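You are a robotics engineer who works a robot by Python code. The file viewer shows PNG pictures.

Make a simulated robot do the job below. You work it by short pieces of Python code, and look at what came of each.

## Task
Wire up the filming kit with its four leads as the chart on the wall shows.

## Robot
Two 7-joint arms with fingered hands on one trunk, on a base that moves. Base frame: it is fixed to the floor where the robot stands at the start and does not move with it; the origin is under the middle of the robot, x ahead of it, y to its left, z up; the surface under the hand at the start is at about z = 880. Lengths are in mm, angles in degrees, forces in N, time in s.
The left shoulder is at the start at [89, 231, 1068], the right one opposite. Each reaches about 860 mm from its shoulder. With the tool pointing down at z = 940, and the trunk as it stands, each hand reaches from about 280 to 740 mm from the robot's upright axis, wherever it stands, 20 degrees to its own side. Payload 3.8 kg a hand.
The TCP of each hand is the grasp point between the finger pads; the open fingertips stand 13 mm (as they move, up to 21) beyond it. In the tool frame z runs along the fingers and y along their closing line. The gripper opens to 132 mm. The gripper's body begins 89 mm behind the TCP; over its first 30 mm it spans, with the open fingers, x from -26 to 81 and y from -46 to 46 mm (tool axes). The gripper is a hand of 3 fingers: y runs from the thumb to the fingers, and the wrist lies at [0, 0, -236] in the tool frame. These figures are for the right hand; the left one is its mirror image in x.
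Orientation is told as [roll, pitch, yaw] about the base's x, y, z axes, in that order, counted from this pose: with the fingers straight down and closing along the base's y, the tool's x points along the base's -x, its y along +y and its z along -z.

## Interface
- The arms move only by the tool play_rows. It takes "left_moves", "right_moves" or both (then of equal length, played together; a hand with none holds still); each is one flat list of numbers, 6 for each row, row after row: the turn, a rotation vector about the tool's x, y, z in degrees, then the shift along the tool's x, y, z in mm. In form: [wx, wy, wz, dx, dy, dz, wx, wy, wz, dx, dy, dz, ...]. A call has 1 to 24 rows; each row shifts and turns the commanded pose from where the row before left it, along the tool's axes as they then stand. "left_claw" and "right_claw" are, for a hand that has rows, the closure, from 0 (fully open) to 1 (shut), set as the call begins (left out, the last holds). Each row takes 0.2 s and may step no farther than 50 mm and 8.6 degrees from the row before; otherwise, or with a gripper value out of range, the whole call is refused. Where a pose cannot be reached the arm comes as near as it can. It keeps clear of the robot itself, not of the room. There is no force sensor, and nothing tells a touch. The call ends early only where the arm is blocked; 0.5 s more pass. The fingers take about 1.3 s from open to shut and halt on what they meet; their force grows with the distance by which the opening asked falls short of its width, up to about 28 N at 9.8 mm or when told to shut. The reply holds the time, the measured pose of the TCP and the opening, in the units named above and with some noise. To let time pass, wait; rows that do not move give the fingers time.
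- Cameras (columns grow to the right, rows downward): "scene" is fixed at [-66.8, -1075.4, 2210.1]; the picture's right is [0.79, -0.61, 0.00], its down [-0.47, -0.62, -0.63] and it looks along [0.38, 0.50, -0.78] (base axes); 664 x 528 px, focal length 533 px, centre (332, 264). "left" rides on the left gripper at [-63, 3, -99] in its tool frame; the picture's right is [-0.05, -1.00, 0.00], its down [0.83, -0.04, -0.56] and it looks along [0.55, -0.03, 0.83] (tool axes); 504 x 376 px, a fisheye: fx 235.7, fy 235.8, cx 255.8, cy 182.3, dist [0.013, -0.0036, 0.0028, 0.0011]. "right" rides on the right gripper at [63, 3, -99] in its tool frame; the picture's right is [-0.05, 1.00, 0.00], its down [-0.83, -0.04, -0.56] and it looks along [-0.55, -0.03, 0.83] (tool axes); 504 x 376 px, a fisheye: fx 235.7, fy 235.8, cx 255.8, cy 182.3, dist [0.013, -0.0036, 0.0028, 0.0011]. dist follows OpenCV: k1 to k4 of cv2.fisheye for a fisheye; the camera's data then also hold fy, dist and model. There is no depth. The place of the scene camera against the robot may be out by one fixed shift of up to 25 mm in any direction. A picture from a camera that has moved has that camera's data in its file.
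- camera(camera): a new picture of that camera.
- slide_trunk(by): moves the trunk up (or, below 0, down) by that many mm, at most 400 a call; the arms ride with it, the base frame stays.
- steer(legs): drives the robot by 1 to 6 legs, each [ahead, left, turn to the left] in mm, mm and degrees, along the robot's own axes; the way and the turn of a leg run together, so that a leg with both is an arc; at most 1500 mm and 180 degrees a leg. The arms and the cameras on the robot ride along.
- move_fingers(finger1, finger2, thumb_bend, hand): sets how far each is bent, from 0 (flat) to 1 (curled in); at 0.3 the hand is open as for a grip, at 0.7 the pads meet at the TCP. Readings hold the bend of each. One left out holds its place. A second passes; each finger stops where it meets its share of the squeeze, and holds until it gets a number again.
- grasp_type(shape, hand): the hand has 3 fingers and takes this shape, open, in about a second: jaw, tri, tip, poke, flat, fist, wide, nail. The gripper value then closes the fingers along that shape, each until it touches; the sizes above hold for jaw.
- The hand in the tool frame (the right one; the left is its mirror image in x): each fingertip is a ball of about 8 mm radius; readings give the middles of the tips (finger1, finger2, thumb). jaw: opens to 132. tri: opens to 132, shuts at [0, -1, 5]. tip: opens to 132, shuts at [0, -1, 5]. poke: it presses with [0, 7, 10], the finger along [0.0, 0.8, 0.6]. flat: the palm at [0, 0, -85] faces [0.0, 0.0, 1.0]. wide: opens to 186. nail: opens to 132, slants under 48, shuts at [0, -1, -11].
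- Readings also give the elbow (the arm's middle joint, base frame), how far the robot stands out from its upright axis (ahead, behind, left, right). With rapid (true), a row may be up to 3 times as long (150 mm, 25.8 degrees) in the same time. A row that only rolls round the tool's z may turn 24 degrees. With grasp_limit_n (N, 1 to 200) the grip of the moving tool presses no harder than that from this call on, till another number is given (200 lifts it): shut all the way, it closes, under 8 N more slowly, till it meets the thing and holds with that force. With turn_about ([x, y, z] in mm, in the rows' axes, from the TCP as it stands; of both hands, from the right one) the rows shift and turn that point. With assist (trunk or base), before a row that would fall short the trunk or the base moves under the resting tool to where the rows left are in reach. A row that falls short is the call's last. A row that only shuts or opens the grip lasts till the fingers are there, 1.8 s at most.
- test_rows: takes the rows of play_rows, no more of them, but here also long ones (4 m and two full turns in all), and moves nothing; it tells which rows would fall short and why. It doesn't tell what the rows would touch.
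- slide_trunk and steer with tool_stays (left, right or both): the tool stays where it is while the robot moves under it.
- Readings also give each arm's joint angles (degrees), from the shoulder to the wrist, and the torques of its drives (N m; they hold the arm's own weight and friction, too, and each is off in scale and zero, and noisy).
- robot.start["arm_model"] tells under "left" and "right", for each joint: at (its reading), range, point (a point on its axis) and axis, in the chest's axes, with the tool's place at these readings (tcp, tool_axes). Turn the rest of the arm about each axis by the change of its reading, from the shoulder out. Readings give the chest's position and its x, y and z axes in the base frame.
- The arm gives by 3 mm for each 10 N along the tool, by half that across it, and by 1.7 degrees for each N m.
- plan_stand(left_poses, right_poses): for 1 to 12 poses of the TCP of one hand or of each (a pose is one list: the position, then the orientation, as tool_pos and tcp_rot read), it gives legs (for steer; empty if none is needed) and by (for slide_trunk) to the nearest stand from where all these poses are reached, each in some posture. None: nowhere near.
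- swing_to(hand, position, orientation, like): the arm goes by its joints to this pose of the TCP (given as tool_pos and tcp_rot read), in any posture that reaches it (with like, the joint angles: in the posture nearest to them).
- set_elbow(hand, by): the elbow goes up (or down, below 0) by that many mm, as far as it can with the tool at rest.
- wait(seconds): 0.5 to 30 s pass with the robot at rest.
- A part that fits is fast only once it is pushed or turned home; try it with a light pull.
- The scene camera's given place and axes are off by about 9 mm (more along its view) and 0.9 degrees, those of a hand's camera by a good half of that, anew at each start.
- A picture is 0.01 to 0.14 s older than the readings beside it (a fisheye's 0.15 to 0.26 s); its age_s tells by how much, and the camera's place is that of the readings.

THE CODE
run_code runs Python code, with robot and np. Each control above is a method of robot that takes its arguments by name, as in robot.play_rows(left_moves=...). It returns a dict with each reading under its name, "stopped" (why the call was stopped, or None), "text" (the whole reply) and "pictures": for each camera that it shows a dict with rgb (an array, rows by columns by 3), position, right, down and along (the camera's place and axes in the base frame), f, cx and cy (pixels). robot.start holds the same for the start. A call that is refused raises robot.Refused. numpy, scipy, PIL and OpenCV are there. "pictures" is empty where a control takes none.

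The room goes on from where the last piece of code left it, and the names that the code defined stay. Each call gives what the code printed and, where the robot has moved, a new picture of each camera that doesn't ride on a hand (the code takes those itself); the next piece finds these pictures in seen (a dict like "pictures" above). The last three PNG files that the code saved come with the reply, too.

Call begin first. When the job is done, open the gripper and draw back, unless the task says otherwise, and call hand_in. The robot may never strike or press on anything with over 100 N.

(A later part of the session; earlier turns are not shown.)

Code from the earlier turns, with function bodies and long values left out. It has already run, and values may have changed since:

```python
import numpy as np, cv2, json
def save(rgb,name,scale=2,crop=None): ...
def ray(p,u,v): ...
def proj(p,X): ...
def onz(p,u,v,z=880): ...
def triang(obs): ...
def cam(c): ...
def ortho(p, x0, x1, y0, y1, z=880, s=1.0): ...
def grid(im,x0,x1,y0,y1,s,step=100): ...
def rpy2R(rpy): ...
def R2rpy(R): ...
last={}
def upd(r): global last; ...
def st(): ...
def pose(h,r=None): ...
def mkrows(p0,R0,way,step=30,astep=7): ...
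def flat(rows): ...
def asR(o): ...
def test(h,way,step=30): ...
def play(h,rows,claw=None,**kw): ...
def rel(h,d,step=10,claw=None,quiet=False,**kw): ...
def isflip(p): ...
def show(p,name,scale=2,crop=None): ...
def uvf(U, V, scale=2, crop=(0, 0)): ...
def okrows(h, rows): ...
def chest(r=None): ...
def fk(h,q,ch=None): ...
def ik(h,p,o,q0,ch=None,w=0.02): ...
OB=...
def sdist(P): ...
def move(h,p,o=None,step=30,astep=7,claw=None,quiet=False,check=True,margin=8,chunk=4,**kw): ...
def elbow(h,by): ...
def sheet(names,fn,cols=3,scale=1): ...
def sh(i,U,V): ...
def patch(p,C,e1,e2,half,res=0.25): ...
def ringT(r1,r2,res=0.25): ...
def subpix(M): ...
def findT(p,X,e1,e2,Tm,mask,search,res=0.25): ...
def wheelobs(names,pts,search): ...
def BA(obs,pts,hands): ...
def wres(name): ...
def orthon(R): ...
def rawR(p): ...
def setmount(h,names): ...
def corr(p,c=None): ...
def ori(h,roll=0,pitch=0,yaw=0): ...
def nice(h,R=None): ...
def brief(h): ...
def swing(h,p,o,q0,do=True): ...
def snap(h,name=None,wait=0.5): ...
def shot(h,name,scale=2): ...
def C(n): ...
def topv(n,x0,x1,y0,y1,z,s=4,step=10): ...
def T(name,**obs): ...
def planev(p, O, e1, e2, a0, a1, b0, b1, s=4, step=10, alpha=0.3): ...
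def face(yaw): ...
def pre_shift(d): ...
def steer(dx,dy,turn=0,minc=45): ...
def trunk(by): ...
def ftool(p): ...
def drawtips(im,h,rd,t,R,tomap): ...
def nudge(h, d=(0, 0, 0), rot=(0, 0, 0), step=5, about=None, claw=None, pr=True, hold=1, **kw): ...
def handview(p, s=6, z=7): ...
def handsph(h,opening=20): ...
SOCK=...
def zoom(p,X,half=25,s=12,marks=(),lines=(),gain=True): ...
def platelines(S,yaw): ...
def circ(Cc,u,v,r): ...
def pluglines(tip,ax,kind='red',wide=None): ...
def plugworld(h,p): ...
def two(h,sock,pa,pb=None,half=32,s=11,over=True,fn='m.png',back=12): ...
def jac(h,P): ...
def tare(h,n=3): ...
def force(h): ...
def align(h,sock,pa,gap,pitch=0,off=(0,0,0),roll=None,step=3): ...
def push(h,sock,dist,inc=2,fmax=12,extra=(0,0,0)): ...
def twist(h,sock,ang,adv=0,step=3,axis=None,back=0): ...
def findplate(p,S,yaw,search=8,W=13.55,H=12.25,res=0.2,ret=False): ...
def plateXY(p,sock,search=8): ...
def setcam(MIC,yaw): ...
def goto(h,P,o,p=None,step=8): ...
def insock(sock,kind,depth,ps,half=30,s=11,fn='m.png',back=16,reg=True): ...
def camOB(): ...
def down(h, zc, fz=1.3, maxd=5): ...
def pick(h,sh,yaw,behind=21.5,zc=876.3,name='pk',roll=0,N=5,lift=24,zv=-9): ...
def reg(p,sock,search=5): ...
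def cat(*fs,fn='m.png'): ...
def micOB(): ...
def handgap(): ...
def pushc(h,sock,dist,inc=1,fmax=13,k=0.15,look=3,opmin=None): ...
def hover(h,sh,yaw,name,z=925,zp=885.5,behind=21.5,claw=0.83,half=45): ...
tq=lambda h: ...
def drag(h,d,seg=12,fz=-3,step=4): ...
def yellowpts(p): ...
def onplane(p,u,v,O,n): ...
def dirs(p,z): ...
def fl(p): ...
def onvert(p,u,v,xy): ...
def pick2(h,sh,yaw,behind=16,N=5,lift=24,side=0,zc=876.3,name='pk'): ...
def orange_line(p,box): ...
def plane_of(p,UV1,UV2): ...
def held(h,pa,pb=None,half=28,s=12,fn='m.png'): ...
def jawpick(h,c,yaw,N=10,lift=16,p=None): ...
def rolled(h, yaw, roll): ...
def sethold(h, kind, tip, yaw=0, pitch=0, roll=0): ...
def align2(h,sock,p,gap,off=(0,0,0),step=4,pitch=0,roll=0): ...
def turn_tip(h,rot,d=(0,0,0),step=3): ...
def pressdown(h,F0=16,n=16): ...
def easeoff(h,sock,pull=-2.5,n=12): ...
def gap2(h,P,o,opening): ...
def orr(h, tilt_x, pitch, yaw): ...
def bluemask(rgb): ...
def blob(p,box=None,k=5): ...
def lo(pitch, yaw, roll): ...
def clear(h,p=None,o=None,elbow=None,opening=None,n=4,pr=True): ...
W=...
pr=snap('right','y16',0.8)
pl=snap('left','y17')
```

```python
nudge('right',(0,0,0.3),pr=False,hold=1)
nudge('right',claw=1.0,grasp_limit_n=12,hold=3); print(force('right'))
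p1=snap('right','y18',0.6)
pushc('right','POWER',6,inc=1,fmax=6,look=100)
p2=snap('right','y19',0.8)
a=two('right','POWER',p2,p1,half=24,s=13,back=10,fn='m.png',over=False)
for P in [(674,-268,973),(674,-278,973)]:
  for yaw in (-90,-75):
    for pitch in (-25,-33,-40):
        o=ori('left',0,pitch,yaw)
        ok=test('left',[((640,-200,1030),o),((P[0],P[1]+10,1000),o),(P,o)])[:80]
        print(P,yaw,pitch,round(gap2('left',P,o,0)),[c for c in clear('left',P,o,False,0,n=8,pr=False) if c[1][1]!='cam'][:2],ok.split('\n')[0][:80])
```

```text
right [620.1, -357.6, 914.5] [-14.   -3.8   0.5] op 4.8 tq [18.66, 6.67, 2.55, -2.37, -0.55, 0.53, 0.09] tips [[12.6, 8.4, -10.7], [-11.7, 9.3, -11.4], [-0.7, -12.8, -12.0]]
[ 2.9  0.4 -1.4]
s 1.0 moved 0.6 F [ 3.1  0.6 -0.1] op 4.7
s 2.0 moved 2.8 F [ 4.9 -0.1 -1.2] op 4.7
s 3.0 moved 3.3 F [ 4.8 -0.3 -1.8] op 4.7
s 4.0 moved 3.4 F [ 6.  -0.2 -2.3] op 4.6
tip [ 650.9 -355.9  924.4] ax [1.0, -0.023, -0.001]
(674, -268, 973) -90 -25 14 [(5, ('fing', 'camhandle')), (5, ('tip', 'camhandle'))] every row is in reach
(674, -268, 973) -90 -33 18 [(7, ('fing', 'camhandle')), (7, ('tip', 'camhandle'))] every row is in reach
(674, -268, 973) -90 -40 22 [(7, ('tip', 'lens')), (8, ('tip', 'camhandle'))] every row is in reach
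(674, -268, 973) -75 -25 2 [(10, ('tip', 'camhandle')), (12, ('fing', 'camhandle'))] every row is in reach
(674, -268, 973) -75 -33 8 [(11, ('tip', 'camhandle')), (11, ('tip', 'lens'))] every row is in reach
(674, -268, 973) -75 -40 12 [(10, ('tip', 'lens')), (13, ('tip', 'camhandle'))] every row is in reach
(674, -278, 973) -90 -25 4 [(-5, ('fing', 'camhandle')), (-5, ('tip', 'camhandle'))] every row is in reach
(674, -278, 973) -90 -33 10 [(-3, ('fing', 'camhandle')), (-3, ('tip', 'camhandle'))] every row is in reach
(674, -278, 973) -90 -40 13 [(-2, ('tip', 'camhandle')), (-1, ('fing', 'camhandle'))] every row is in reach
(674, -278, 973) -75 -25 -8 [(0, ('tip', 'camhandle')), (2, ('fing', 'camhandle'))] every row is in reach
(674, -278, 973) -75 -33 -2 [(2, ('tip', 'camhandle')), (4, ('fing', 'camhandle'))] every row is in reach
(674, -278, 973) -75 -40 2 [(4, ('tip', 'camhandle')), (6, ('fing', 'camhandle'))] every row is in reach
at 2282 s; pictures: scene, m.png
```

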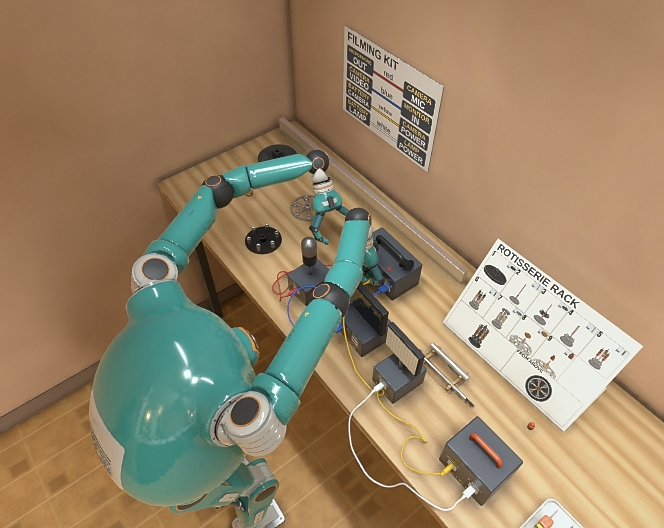

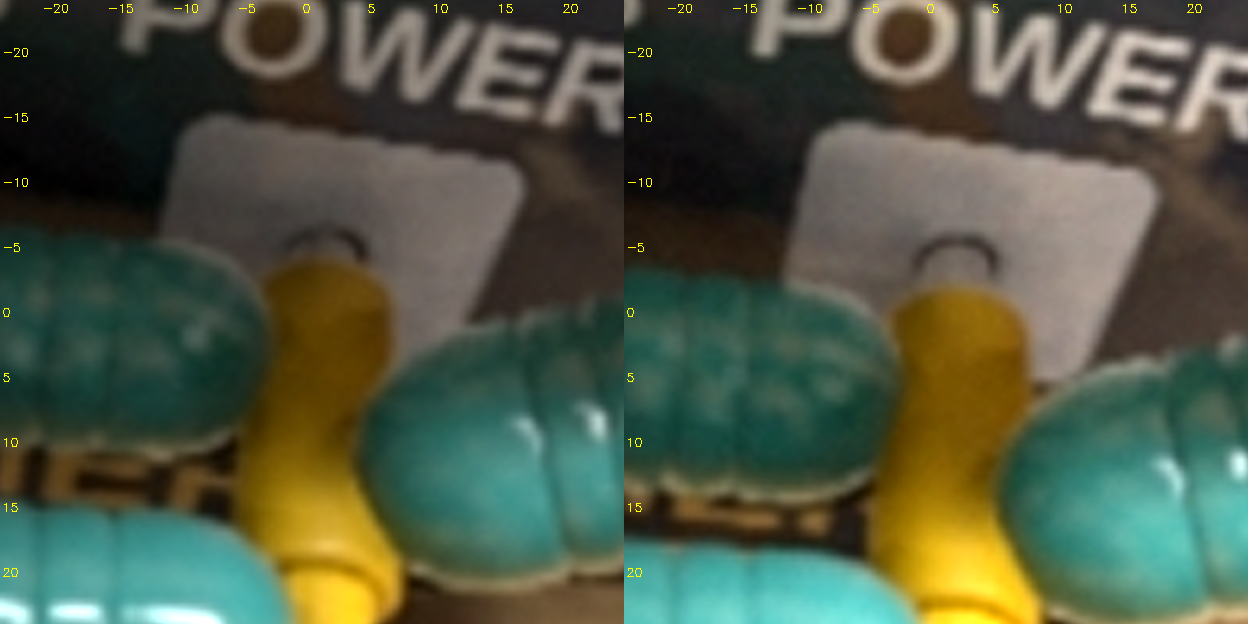

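```python
nudge('right',(-2,0,0.3),pr=False,hold=1); print(force('right'))
o1=ori('left',0,-35,-92)
move('left',(615,-190,1030),o1,step=10)
nudge('left',claw=1.0,grasp_limit_n=200,hold=6,pr=False)
move('left',(672,-240,1020),o1,step=10,margin=3); handgap()
move('left',(674,-266,998),o1,step=6,margin=2); handgap()
pl=snap('left','y20',0.6); save(fl(pl).copy(),'a.png',2); save(topv('y20',630,730,-340,-220,976,7,10),'b.png',1); print(ftool(pl)[0],force('right'))
```

```text
[ 2.6 -0.5 -0.7]
left pos [613.6, -190.2, 1031.5] ori [  0.  -34.8 -91.7] open 59.1 q [101.5, 64.5, -66.7, 66.4, 125.2, -83.9, -156.1] elb [337.7, 40.2, 1182.1] t 2284.0
 clear [(60, ('tip', 'lens')), (63, ('fing', 'mic')), (63, ('tip', 'cam'))]
left pos [673.0, -238.6, 1019.6] ori [ -0.2 -34.9 -91.6] open 0.0 q [106.1, 46.6, -67.2, 40.5, 121.4, -88.2, -163.0] elb [386.2, -49.6, 1174.6] t 2289.8
 clear [(37, ('tip', 'camhandle')), (39, ('fing', 'camhandle')), (43, ('tip', 'cam'))]
hand gap 38
left pos [673.7, -267.7, 998.6] ori [  0.2 -35.1 -92.2] open 0.0 q [104.2, 44.6, -66.7, 43.0, 120.2, -84.4, -161.3] elb [387.7, -54.0, 1159.5] t 2291.4
 clear [(7, ('fing', 'camhandle')), (7, ('tip', 'camhandle')), (17, ('tip', 'cam'))]
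hand gap 16
[ 673.4 -266.9  998.6] [ 2.5 -0.7 -1.1]
at 2292 s; pictures: scene, a.png, b.png
```

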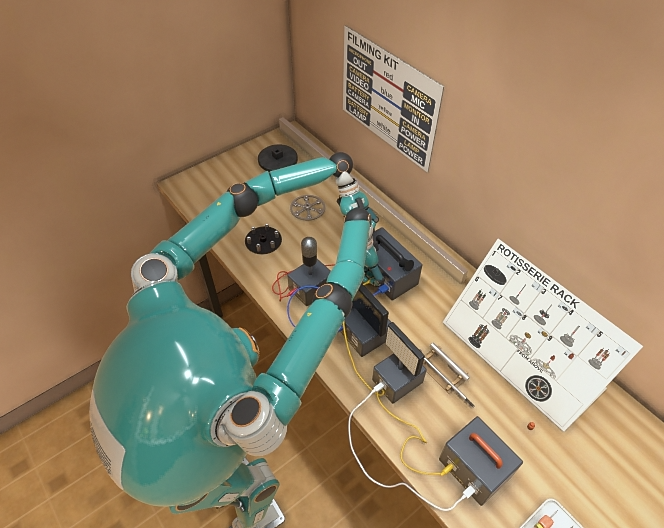

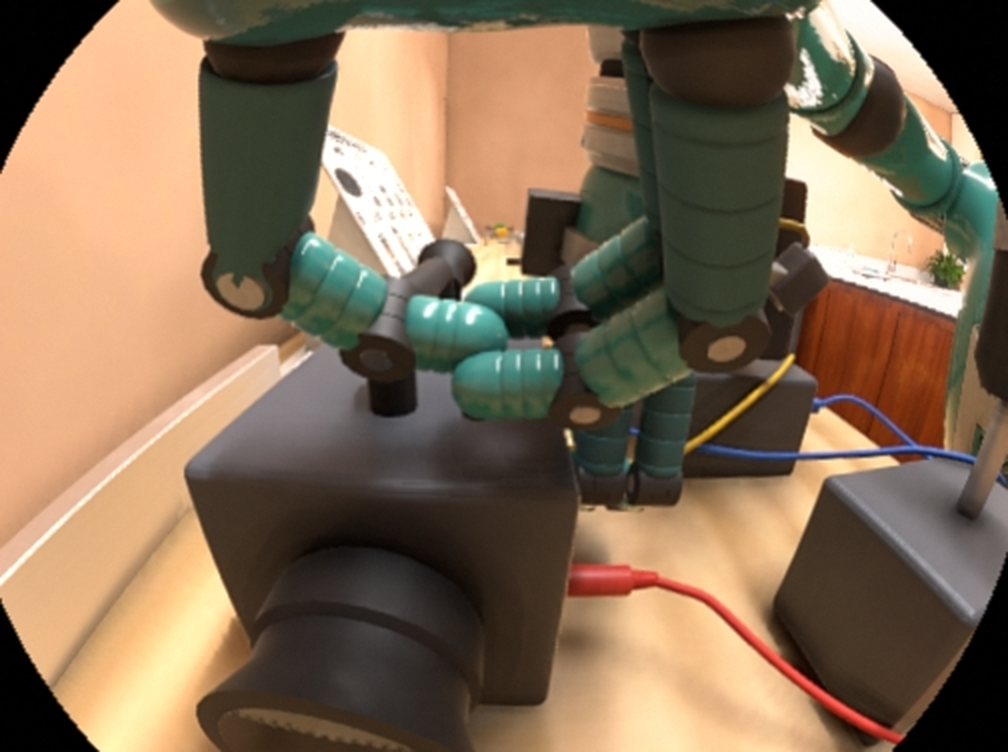

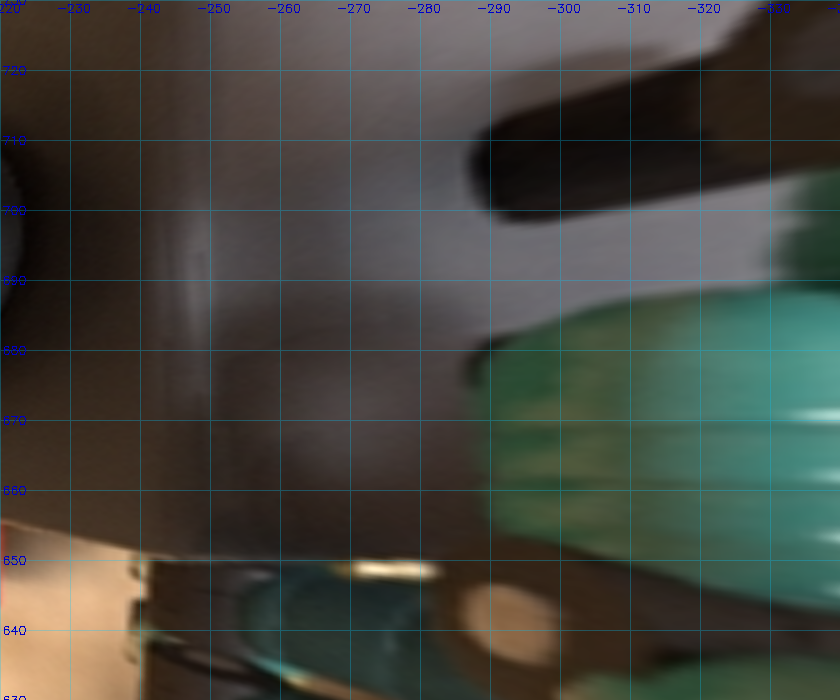

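```python
OB['camhandle']=([705,-345,997],[8,58,22],-1.4)
o1=ori('left',0,-35,-97)
print(gap2('left',(684,-275,986),o1,0),clear('left',(684,-275,986),o1,False,0,n=4,pr=False))
move('left',(684,-275,994),o1,step=4,margin=1); handgap()
pressdown('left',17); handgap(); print('right F',force('right'))
pl=snap('left','y21',0.6); save(fl(pl).copy(),'a.png',2)
```

```text
20.284169567469725 [(5, ('tip', 'cam')), (9, ('fing', 'cam')), (10, ('fing', 'camhandle')), (10, ('tip', 'camhandle'))]
left pos [681.7, -274.5, 993.5] ori [  0.1 -34.9 -97.3] open 0.0 q [103.4, 31.2, -37.6, 22.6, 91.5, -97.7, -172.5] elb [404.2, -118.0, 1147.4] t 2295.8
 clear [(10, ('fing', 'camhandle')), (10, ('tip', 'camhandle')), (12, ('tip', 'cam'))]
hand gap 18
press [681.0, -278.0, 982.8] [  5.8  -0.4 -19.4]
hand gap 17
right F [-3.1 -1.8 -0.4]
at 2307 s; pictures: scene, a.png
```

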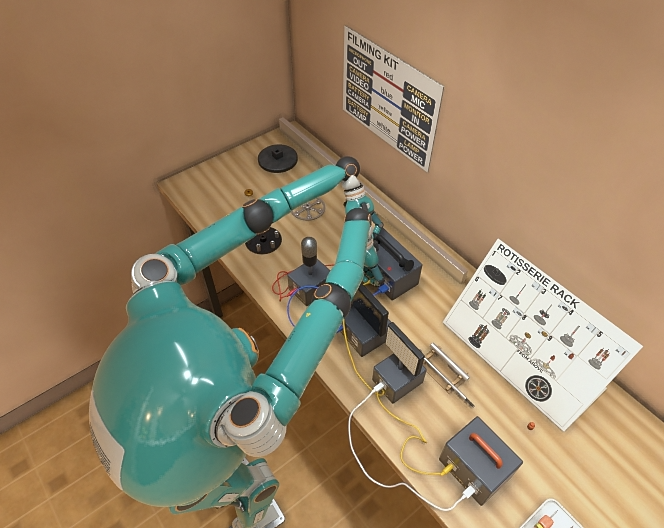

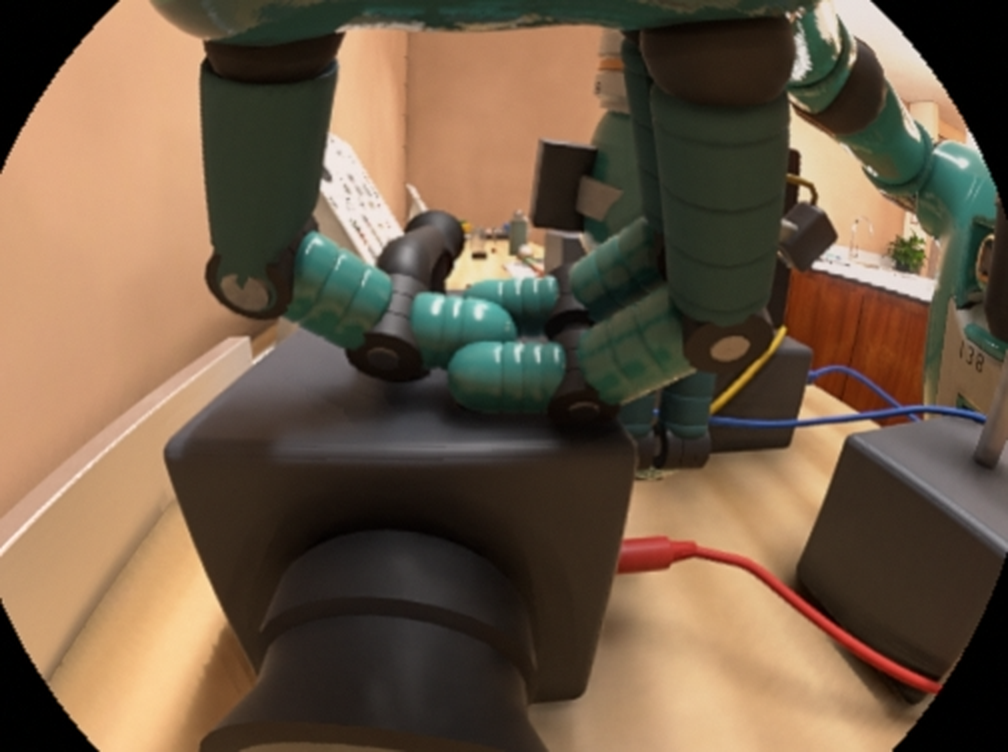

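```python
p0=snap('right','y22')
nudge('right',(2,0.5,0),pr=False)
nudge('right',claw=1.0,grasp_limit_n=22,hold=3); print(force('right'))
p1=snap('right','y23',0.6)
pushc('right','POWER',15,inc=1.4,fmax=14.5,look=100)
print('left F',force('left'))
p2=snap('right','y24',0.8)
a=two('right','POWER',p2,p1,half=26,s=12,back=12,fn='m.png',over=False)
```

```text
right [622.6, -355.6, 917.3] [-14.1  -3.8   0.1] op 2.2 tq [18.84, 7.38, 1.91, -2.16, -0.5, 0.56, 0.13] tips [[11.4, 8.7, -9.8], [-11.4, 8.3, -10.6], [0.3, -11.6, -12.9]]
[ 3.   0.1 -1.8]
s 1.4 moved 1.3 F [ 7.   0.8 -1.6] op 2.0
s 2.8 moved 1.6 F [10.1  1.1 -1.6] op 1.9
s 4.2 moved 1.9 F [12.3  1.4 -2.3] op 1.5
s 5.6 moved 5.1 F [ 9.4 -0.7 -1.1] op 1.5
s 7.0 moved 5.1 F [ 8.9 -1.1 -1.4] op 1.5
s 8.4 moved 5.2 F [ 7.7 -2.4 -1.6] op 1.3
s 9.8 moved 5.2 F [ 6.8 -2.2 -0.7] op 1.3
s 11.2 moved 5.3 F [ 6.9 -2.5 -1.5] op 1.3
s 12.6 moved 5.3 F [ 6.8 -2.4 -0.7] op 1.3
s 14.0 moved 5.3 F [ 6.8 -2.3 -0.7] op 1.3
s 15.4 moved 5.6 F [ 9.1 -2.  -0.5] op 1.2
left F [  4.   -0.3 -17.7]
tip [ 655.7 -357.4  926.2] ax [1.0, -0.029, -0.002]
at 2319 s; pictures: scene, m.png
```

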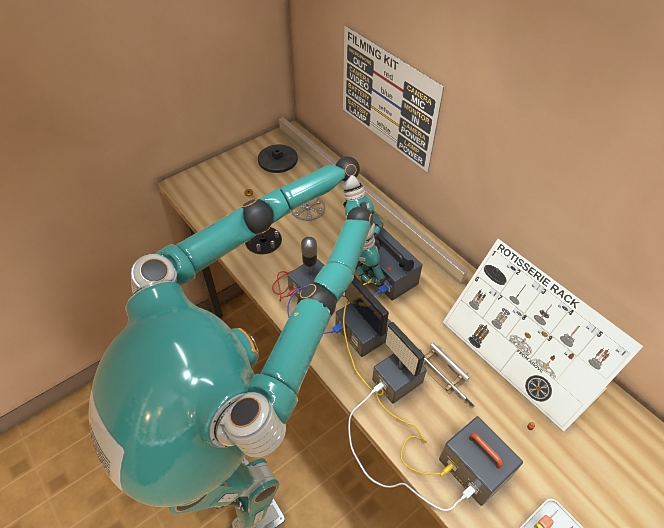

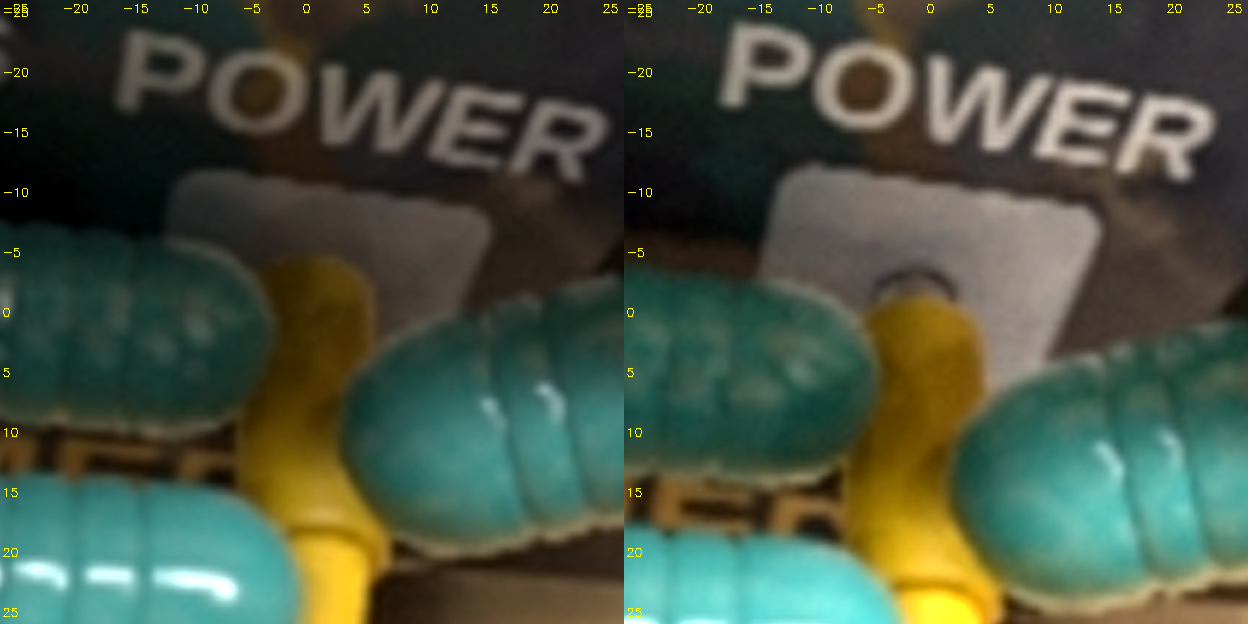

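```python
brief('right'); handgap(); clear('right'); print(last['text'][:600])
print(test('right',[(pose('right')[0]+[4,0,0],pose('right')[1])])[:300])
easeoff('right','POWER',pull=-1.5,n=8)
nudge('right',claw=0.84,grasp_limit_n=200,hold=6)
p4=snap('right','y25',0.8)
a=two('right','POWER',p4,p2,half=26,s=12,back=12,fn='m.png',over=False)
```

```text
right pos [628.2, -356.8, 916.9] ori [-14.1  -3.5   0.3] open 1.2 q [118.1, -1.8, -102.1, 10.7, 106.7, -92.4, -54.0] elb [360.4, -456.1, 1145.2] t 2319.0
hand gap 14
 clear [(0, ('fing', 'cam')), (0, ('tip', 'cam')), (8, ('fing', 'blueplug')), (11, ('tip', 'blueplug'))]
t: 2319.0
left_tool_pos: [680.4, -277.9, 982.9]
left_tcp_rot: [-1.0, 35.0, 82.4]
left_opening: 0.0
left_shape: nail
left_bend: [0.8, 0.79, 0.91]
left_fingertips: [[-12.0, -1.1, -16.2], [12.3, 0.3, -12.6], [-0.1, -2.2, -15.9]]
left_joint angles: [100.6, 31.9, -37.0, 26.8, 91.4, -96.1, -171.0]
left_joint torques: [8.18, 3.83, -1.15, -0.65, -2.02, 0.68, -0.07]
left_elbow: [401.4, -108.5, 1132.4]
right_tool_pos: [628.2, -356.8, 916.9]
right_tcp_rot: [-14.1, -3.5, 0.3]
right_opening: 1.2
right_shape: nail
right_bend: [0.74, 0.74, 0.88]
right_fingertips: [[11.8, 7.8, -9.0], [-11.8, 9.5, -9.6], [-0.3
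right hand would fall short: row 1 (row 1: the arm is stretched; short by 4.0 mm and 0.0 degrees; the last pose is in reach with the trunk moved by -50.0 mm; with assist the robot looks for a place from which the rows are in reach)
right fingertips at the last pose, as now bent (base frame): [[624.0
[628.2, -357.2, 917.2] [ 4.9 -2.4  0.7]
[628.7, -358.2, 917.8] [-1.3 -3.4 -0.1]
[628.5, -358.7, 917.9] [-4.9 -3.8 -0.3]
right [628.4, -358.7, 916.7] [-13.9  -3.8   0.4] op 22.1 tq [17.98, 6.21, 1.87, -1.77, -0.27, -0.03, 0.19] tips [[12.1, 19.7, -10.5], [-11.7, 19.0, -10.7], [0.0, -20.3, -11.9]]
tip [ 655.4 -359.2  925.8] ax [1.0, -0.029, 0.004]
at 2330 s; pictures: scene, m.png
```

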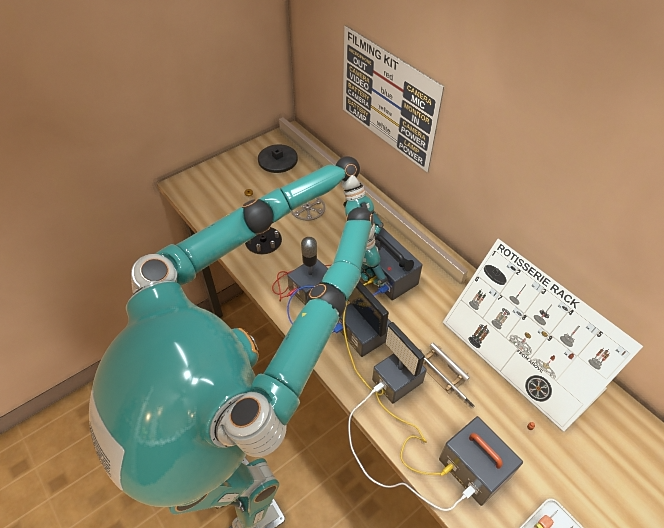

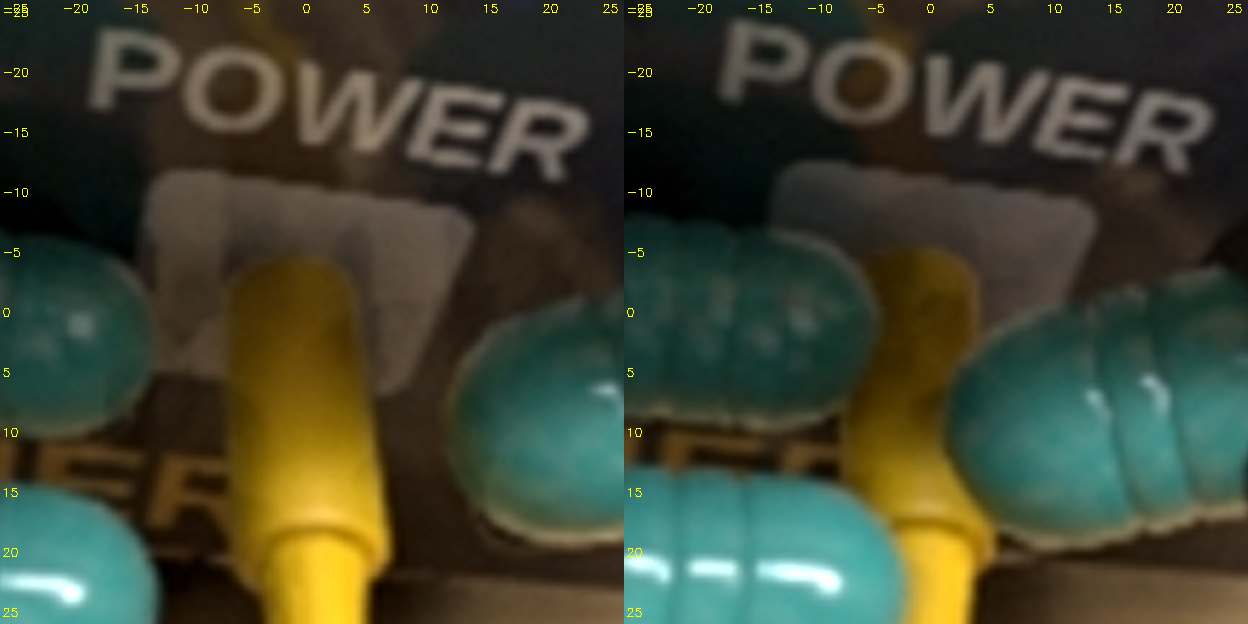

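```python
nudge('left',(-6,8,22),step=5); print(force('right'))
move('left',(640,-200,1040),ori('left',0,-35,-92),step=10,margin=2)
nudge('right',(-14,1,0),step=4); print(force('right'))
nudge('right',(-8,7,30),step=6); clear('right')
r=upd(robot.steer(legs=[[35,0,0]],tool_stays='both')); print(r['robot x, y, heading'],r.get('stopped')); brief('right'); brief('left'); clear('left'); clear('right')
nudge('left',claw=0.55,hold=5,pr=False)
move('left',(622,-215,1010),ori('left',0,-28,-100),step=8,margin=4); handgap()
pl=snap('left','y26',0.8); print(pl['position'])
save(fl(pl).copy(),'a.png',2)
save(zoom(pl,SOCK['POWER'][0]+[-8,0,0],half=30,s=12)[0],'b.png',1)
```

```text
left [677.8, -266.9, 991.3] [  0.3 -35.1 -97.4] op 0.0 tq [19.23, 6.23, 3.4, 2.89, 0.51, 0.26, 0.05] tips [[-12.4, -0.2, -13.7], [11.7, 0.6, -12.8], [0.0, -2.7, -15.4]]
[ 3.3 -0.3 -1.9]
left pos [640.1, -201.4, 1041.6] ori [ -0.3 -35.  -91.7] open 0.0 q [92.0, 48.0, -29.7, 54.3, 95.7, -102.5, -153.7] elb [374.6, -12.1, 1121.8] t 2337.2
 clear [(81, ('tip', 'cam')), (82, ('tip', 'lens')), (85, ('fing', 'lens'))]
right [615.4, -358.0, 916.6] [-14.   -3.8   0.3] op 21.4 tq [18.14, 6.31, 3.11, -2.13, -0.15, -0.14, 0.06] tips [[12.1, 19.7, -10.5], [-12.9, 18.9, -11.2], [0.0, -20.3, -11.9]]
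[-0.4 -0.1 -0.5]
right [606.7, -351.2, 946.7] [-14.   -3.7   0.3] op 21.4 tq [18.5, 6.94, 3.42, -1.72, -0.14, -0.23, 0.07] tips [[12.1, 19.7, -10.5], [-12.9, 18.9, -11.2], [0.0, -20.3, -11.9]]
 clear [(22, ('fing', 'cam')), (22, ('tip', 'cam')), (34, ('tip', 'blueplug')), (36, ('fing', 'redplug'))]
[47.5, -385.8, 0.2] None
right pos [606.0, -350.8, 947.5] ori [-14.   -3.8   0.3] open 21.4 q [125.5, 17.1, -99.1, 55.7, 107.3, -88.7, -28.8] elb [424.9, -534.0, 1221.2] t 2342.4
left pos [639.5, -202.1, 1040.9] ori [ -0.1 -34.9 -91.9] open 0.0 q [85.5, 52.1, -26.6, 68.4, 98.4, -101.9, -146.3] elb [388.2, 16.6, 1101.6] t 2342.4
 clear [(80, ('tip', 'cam')), (81, ('tip', 'lens')), (84, ('fing', 'lens')), (85, ('fing', 'cam'))]
 clear [(22, ('fing', 'cam')), (23, ('tip', 'cam')), (35, ('tip', 'blueplug')), (37, ('fing', 'monbase'))]
left pos [622.2, -215.8, 1010.7] ori [   0.   -28.4 -100.1] open 59.1 q [85.3, 50.4, -30.2, 72.6, 95.5, -104.2, -149.8] elb [393.7, 6.7, 1097.0] t 2346.3
 clear [(28, ('tip', 'cam')), (37, ('tip', 'lens')), (42, ('fing', 'cam'))]
hand gap 53
[ 635.7 -105.  1066.7]
at 2347 s; pictures: scene, a.png, b.png
```

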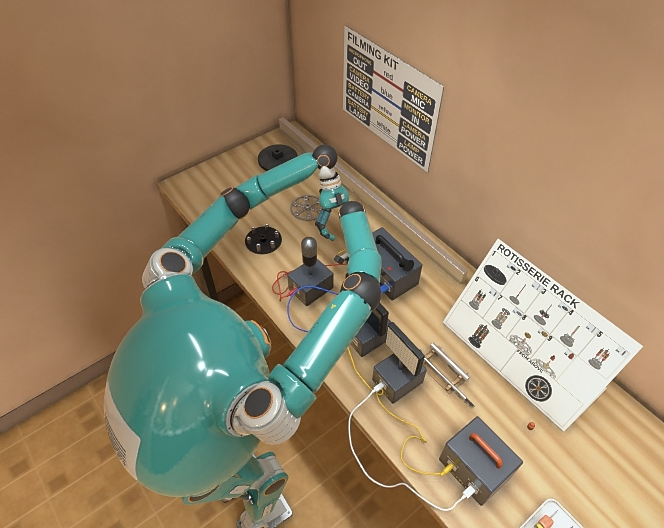

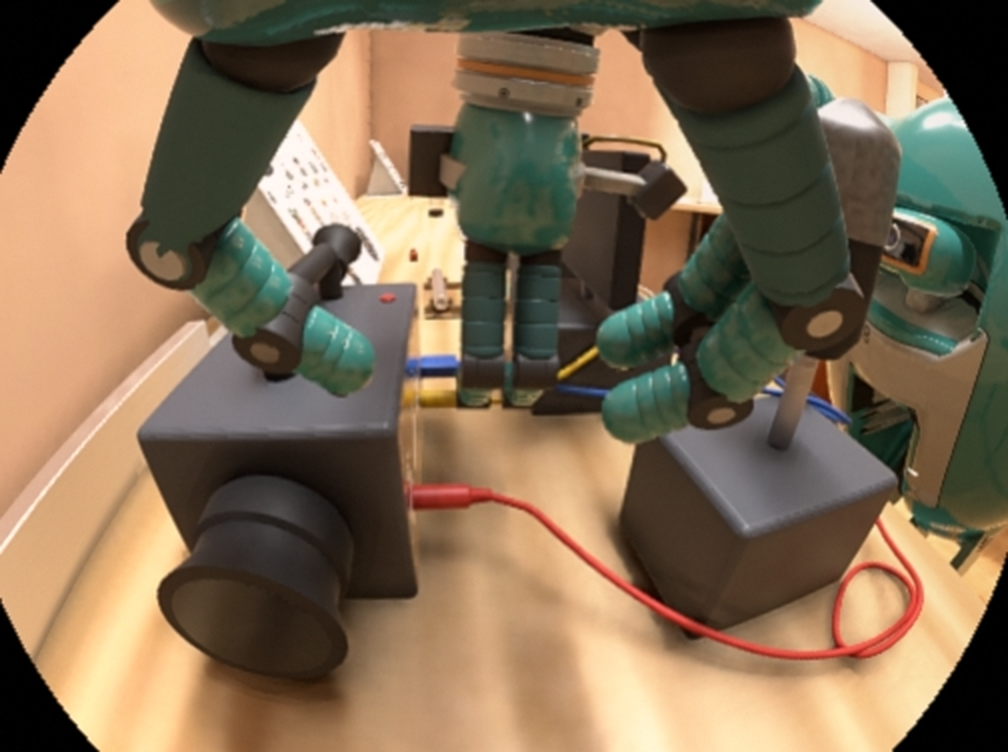

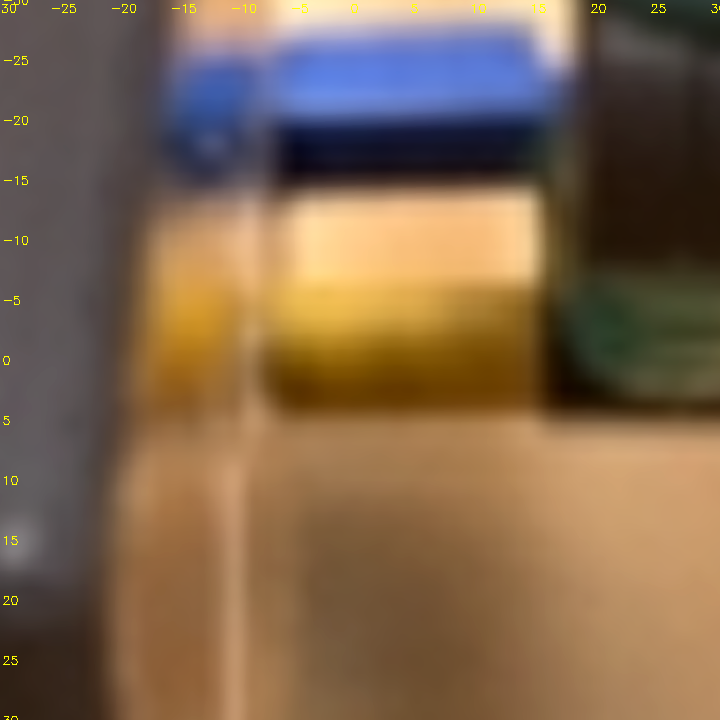

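```python
o=orr('right',-14,-2.5,0.5)
goto('right',(616,-356,930),o,step=6)
goto('right',(622.5,-358.6,914.6),o,step=4)
tare('right')
p1=snap('right','y27',0.5)
nudge('right',claw=1.0,grasp_limit_n=6,hold=6); print(force('right'))
nudge('right',claw=1.0,grasp_limit_n=18,hold=3); print(force('right'))
p2=snap('right','y28',0.6)
pushc('right','POWER',9,inc=1.2,fmax=8.5,look=100)
p3=snap('right','y29',0.8)
ims=[zoom(p,plateXY(p,'POWER',4)+[-8,0,0],half=22,s=12)[0] for p in (p1,p2,p3)]
save(np.hstack(ims),'m.png',1)
```

```text
right [622.1, -360.3, 915.5] [-14.   -2.5   1.2] op 6.0 tq [17.68, 6.75, 3.51, -1.94, -0.24, -0.14, 0.09] tips [[12.5, 8.8, -10.8], [-11.8, 11.5, -11.2], [0.3, -13.2, -11.4]]
[ 0.4 -0.1 -0.4]
right [622.0, -360.4, 915.5] [-14.   -2.5   1.2] op 4.6 tq [18.2, 6.91, 4.07, -1.83, -0.23, -0.13, 0.07] tips [[12.1, 8.1, -11.4], [-11.8, 11.5, -11.2], [0.2, -11.7, -12.0]]
[0.3 0.4 1. ]
s 1.2 moved 0.2 F [2.8 0.7 0.5] op 4.7
s 2.4 moved -0.7 F [ 6.1  1.1 -0.2] op 4.6
s 3.6 moved -0.5 F [ 8.1  1.  -0. ] op 4.2
s 4.8 moved 1.3 F [10.4  0.9 -1. ] op 4.2
POWER shift [-0.7 -1.4] score 5.3 [ 649.4 -357.3  923.8]
POWER shift [-0.5 -1.4] score 4.5 [ 649.4 -357.5  923.8]
POWER shift [-0.7 -0.6] score 4.6 [ 648.4 -357.1  923.8]
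at 2359 s; pictures: scene, m.png
```

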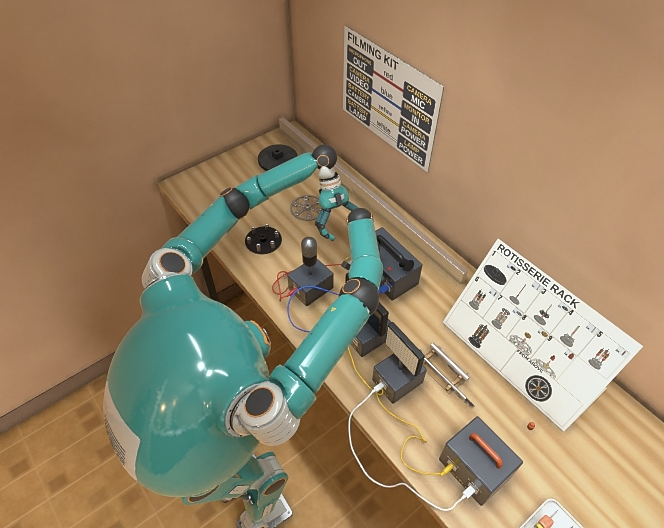

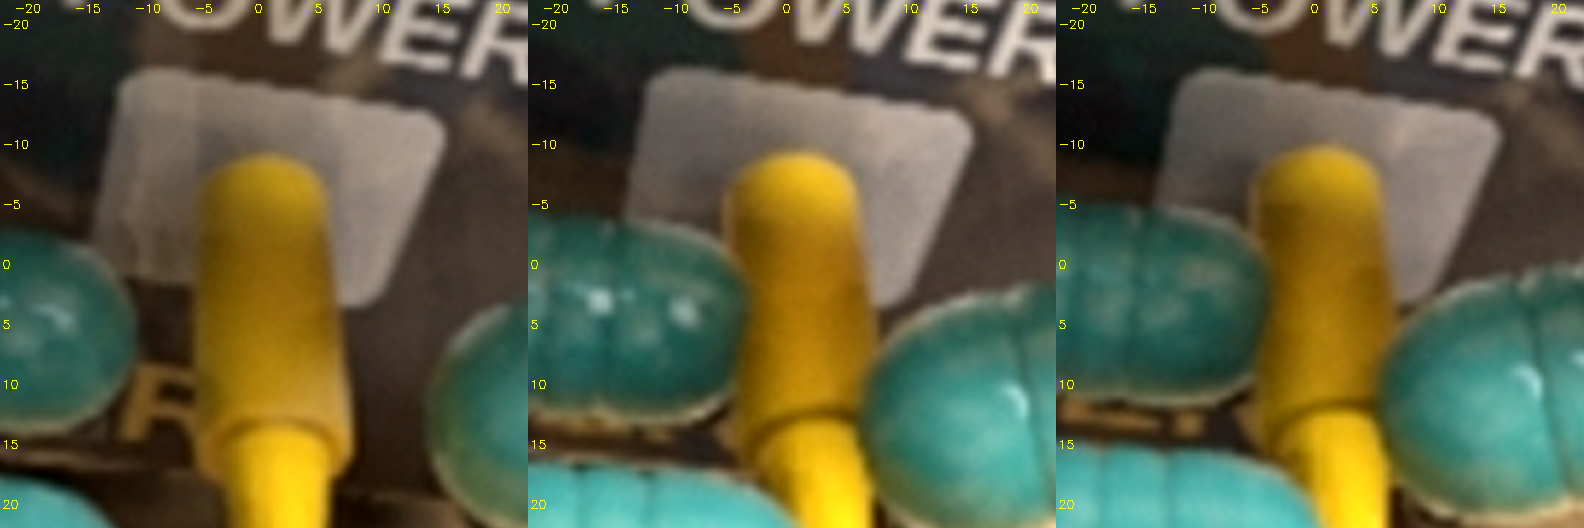

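```python
for i in range(6):
    nudge('right',(-1.2,0,0),pr=False); F=force('right'); print(F.round(1))
    if F[0]<1.5: break
p4=snap('right','y30',0.6)
nudge('right',claw=0.84,grasp_limit_n=200,hold=6)
p5=snap('right','y31',0.8)
ims=[zoom(p,plateXY(p,'POWER',4)+[-8,0,0],half=22,s=12)[0] for p in (p1,p4,p5)]
save(np.hstack(ims),'m.png',1)
```

```text
[7.6 0.2 0.6]
[5.4 0.3 0.9]
[2.  0.  0.8]
[-1.  -1.1  1.3]
right [622.8, -360.3, 915.5] [-14.   -2.4   1.1] op 20.6 tq [18.02, 6.33, 4.08, -1.6, -0.08, -0.23, 0.08] tips [[11.9, 18.4, -11.3], [-12.2, 19.5, -10.9], [-0.7, -20.0, -11.6]]
POWER shift [-0.7 -1.4] score 5.3 [ 649.4 -357.3  923.8]
POWER shift [-0.6 -1.4] score 4.6 [ 649.3 -357.4  923.8]
POWER shift [-0.8 -1.4] score 5.2 [ 649.4 -357.2  923.8]
at 2365 s; pictures: scene, m.png
```

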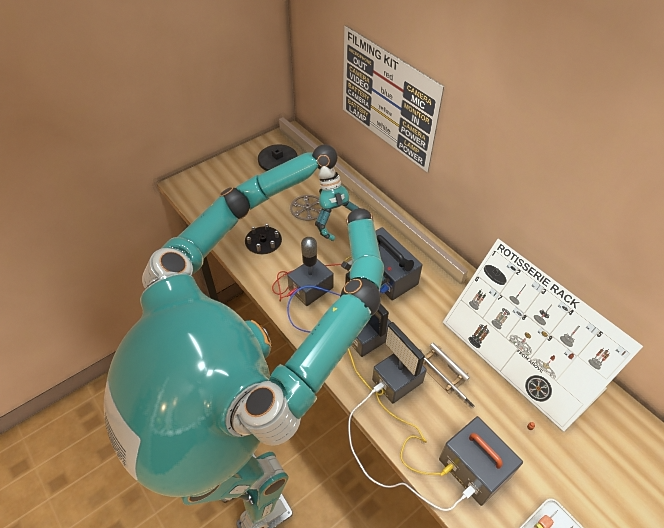

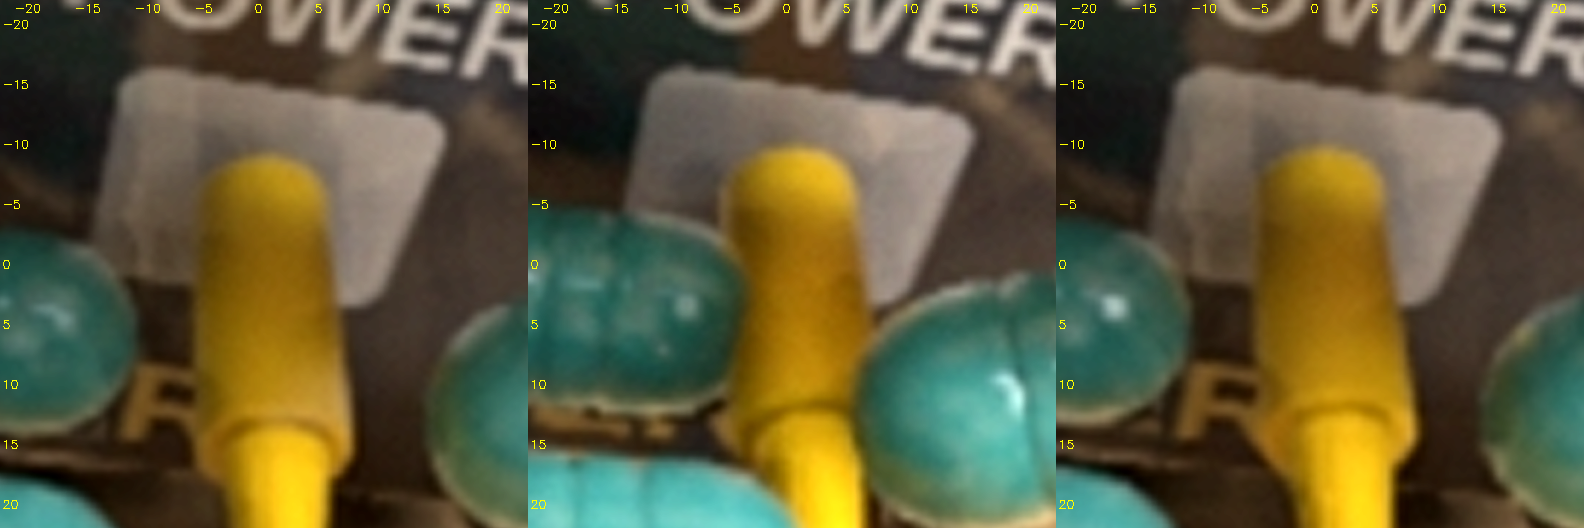

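```python
def rect_on_face(p,sock,half=17,s=18):
    # picture rectified onto the socket's face plane, centred on the plate
    S0,yaw=SOCK[sock]; S=plateXY(p,sock,6); n,e1,e2=face(yaw)
    rt=np.array([n[1],-n[0],0]); im=planev(p,S,rt,np.array([0,0,-1.]),-half,half,-half,half,s,5,0.0)
    lo,hi=np.percentile(im,[0.5,99.5]); im=np.clip((im.astype(float)-lo)*255/(hi-lo),0,255).astype(np.uint8)
    d=S-p['position']; print(sock,'tan elev %.2f'%(-d[2]/(d@n)))
    return im
save(np.vstack([np.hstack([rect_on_face(C('y31'),'POWER'),rect_on_face(C('d19'),'VIDEO')]),np.hstack([rect_on_face(C('b29'),'IN'),rect_on_face(C('r17'),'LAMP')])]),'m.png',1)
```

```text
POWER shift [-0.8 -1.4] score 5.2 [ 649.4 -357.2  923.8]
POWER tan elev 0.93
VIDEO shift [-0.7  0.1] score 3.7 [ 646.4 -401.6  923.8]
VIDEO tan elev 1.15
IN shift [-0.8 -0.9] score 4.1 [ 456.9 -429.2  923.8]
IN tan elev 1.02
LAMP shift [-0.4 -0.8] score 5.9 [ 431.7 -635.6  924. ]
LAMP tan elev 1.13
at 2365 s; pictures: m.png
```

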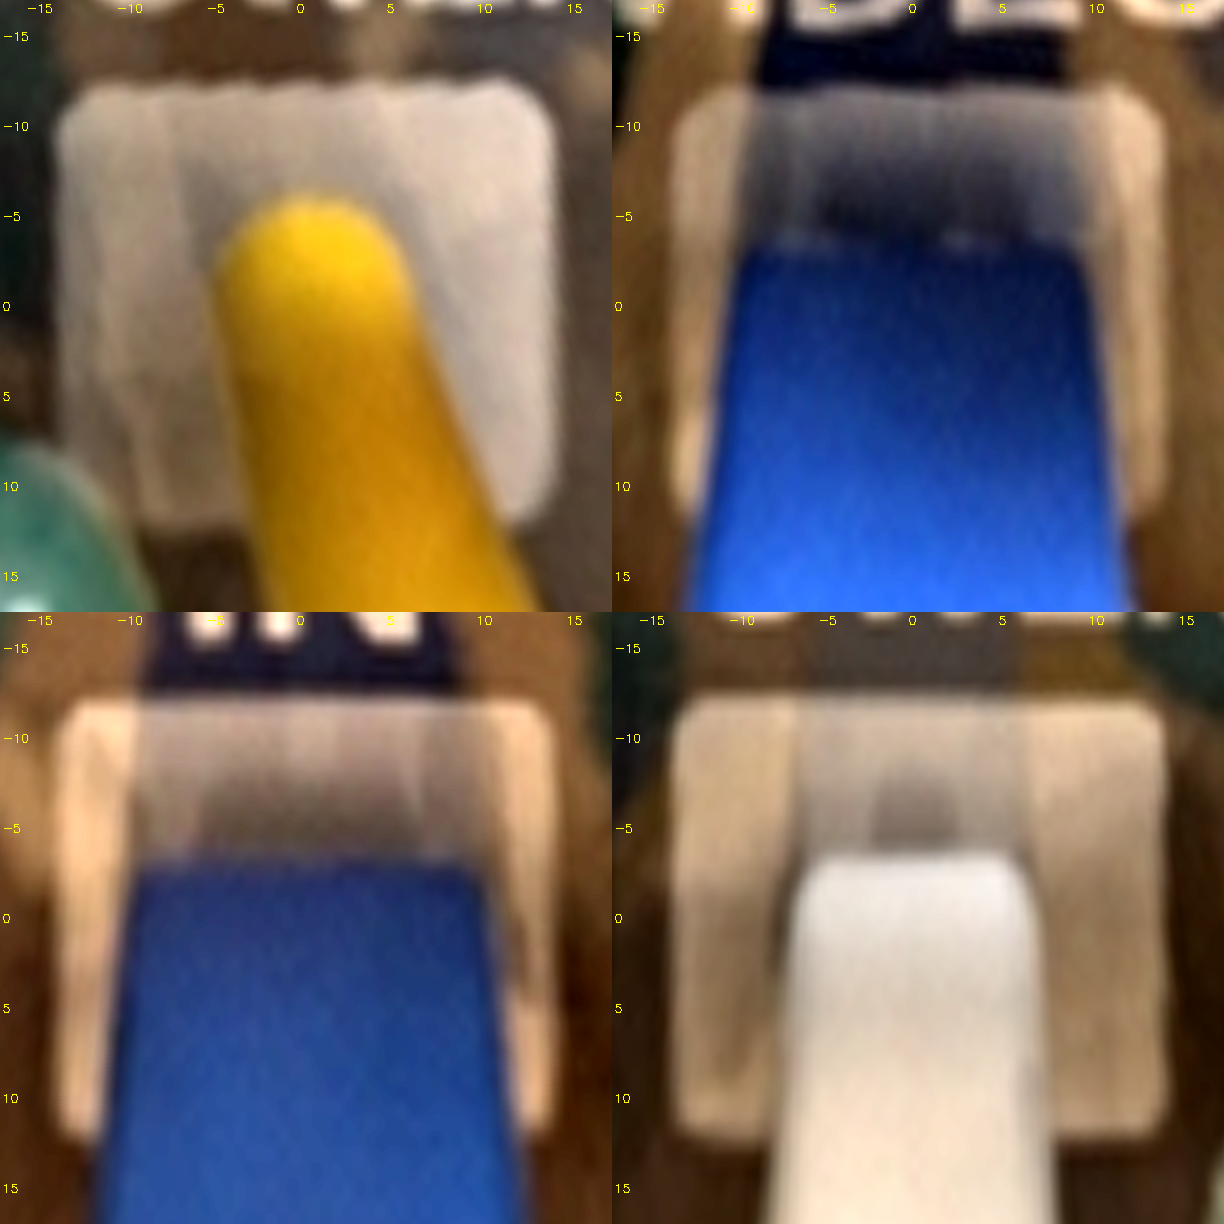

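```python
OB['yellowplug']=([630,-357,924],[18,5.5,5.5],-1.4)
nudge('right',(-6,1,0),step=4,pr=False); nudge('right',(-8,7,30),step=6,pr=False)
move('left',(610,-150,1090),ori('left',0,-25,-80),step=15)
elbow('left',90)
move('left',(470,-60,1190),ori('left',0,-10,-35),step=20)
move('right',(600,-350,1020),ori('right',0,0,-1),step=10,astep=4)
move('right',(600,-385,1110),ori('right',0,-2,-1),step=12)
print(clear('right',opening=132,pr=False))
upd(robot.grasp_type(shape='jaw',hand='right')); nudge('right',claw=0.76,grasp_limit_n=200,hold=7)
move('right',(616,-400,1010),ori('right',0,0,0),step=12,margin=4)
move('right',(620,-401.5,955),ori('right',0,0,0.5),step=8,margin=2)
pr=snap('right','v1',0.8); save(topv('v1',590,660,-440,-350,928.5,9,5),'b.png',1); print(ftool(pr)[0]); plateXY(pr,'VIDEO',4)
```

```text
left pos [609.0, -150.8, 1090.8] ori [  0.  -24.6 -80.1] open 59.1 q [91.2, 65.2, -34.0, 80.1, 102.1, -102.7, -129.9] elb [364.4, 61.0, 1155.6] t 2369.5
 clear [(80, ('fing', 'mic')), (82, ('tip', 'mic')), (125, ('tip', 'lens'))]
left pos [608.8, -150.6, 1091.3] ori [  0.1 -24.6 -80.2] open 59.1 q [115.8, 76.1, -79.4, 80.8, 124.3, -83.1, -138.5] elb [328.2, 71.7, 1248.6] t 2371.2
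 clear [(80, ('fing', 'mic')), (82, ('tip', 'mic')), (125, ('tip', 'lens'))]
left pos [470.1, -59.2, 1190.7] ori [  0.1 -10.  -34.8] open 59.1 q [137.6, 95.5, -81.4, 102.2, 119.1, -104.4, -83.3] elb [221.5, 124.4, 1286.5] t 2373.7
 clear [(148, ('tip', 'mic')), (150, ('fing', 'mic')), (231, ('body', 'mic'))]
right pos [601.9, -350.3, 1020.8] ori [-0.2  0.1 -1.2] open 20.6 q [127.9, 28.0, -90.4, 61.1, 114.2, -88.4, -30.4] elb [419.9, -588.4, 1256.2] t 2376.2
 clear [(58, ('hcam', 'screen')), (58, ('tip', 'cam')), (63, ('fing', 'cam'))]
right pos [598.7, -385.2, 1108.5] ori [ 0.1 -2.  -1. ] open 20.6 q [135.1, 34.7, -89.3, 62.2, 117.1, -94.7, -33.1] elb [404.1, -618.0, 1303.8] t 2379.1
 clear [(71, ('tip', 'screen')), (80, ('fing', 'screen')), (111, ('tip', 'finder'))]
[(75, ('tip', 'screen')), (81, ('fing', 'screen')), (91, ('fing', 'mic')), (93, ('tip', 'mic'))]
right [598.7, -385.1, 1108.5] [ 0.1 -2.  -1. ] op 31.0 tq [16.66, 5.43, 5.08, -1.87, -0.03, 0.02, 0.09] tips [[12.2, 22.4, 5.3], [-12.3, 23.4, 4.7], [-0.3, -25.2, 3.6]]
right pos [615.7, -399.9, 1009.6] ori [ 0.  -0.1  0. ] open 31.0 q [125.3, 35.2, -90.6, 66.3, 112.2, -87.1, -34.2] elb [424.9, -630.7, 1249.3] t 2385.7
 clear [(27, ('tip', 'cam')), (41, ('fing', 'cam')), (43, ('hcam', 'screen'))]
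right pos [618.4, -401.2, 954.7] ori [-0.1 -0.2  0.5] open 31.0 q [120.7, 34.1, -92.6, 67.5, 109.5, -81.8, -34.1] elb [430.7, -631.4, 1221.7] t 2387.5
 clear [(8, ('fing', 'cam')), (9, ('tip', 'cam')), (12, ('hcam', 'screen'))]
[ 618.9 -401.1  955. ]
VIDEO shift [ 0.2 -0.8] score 3.7 [ 647.1 -402.5  923.8]
at 2388 s; pictures: scene, b.png
```

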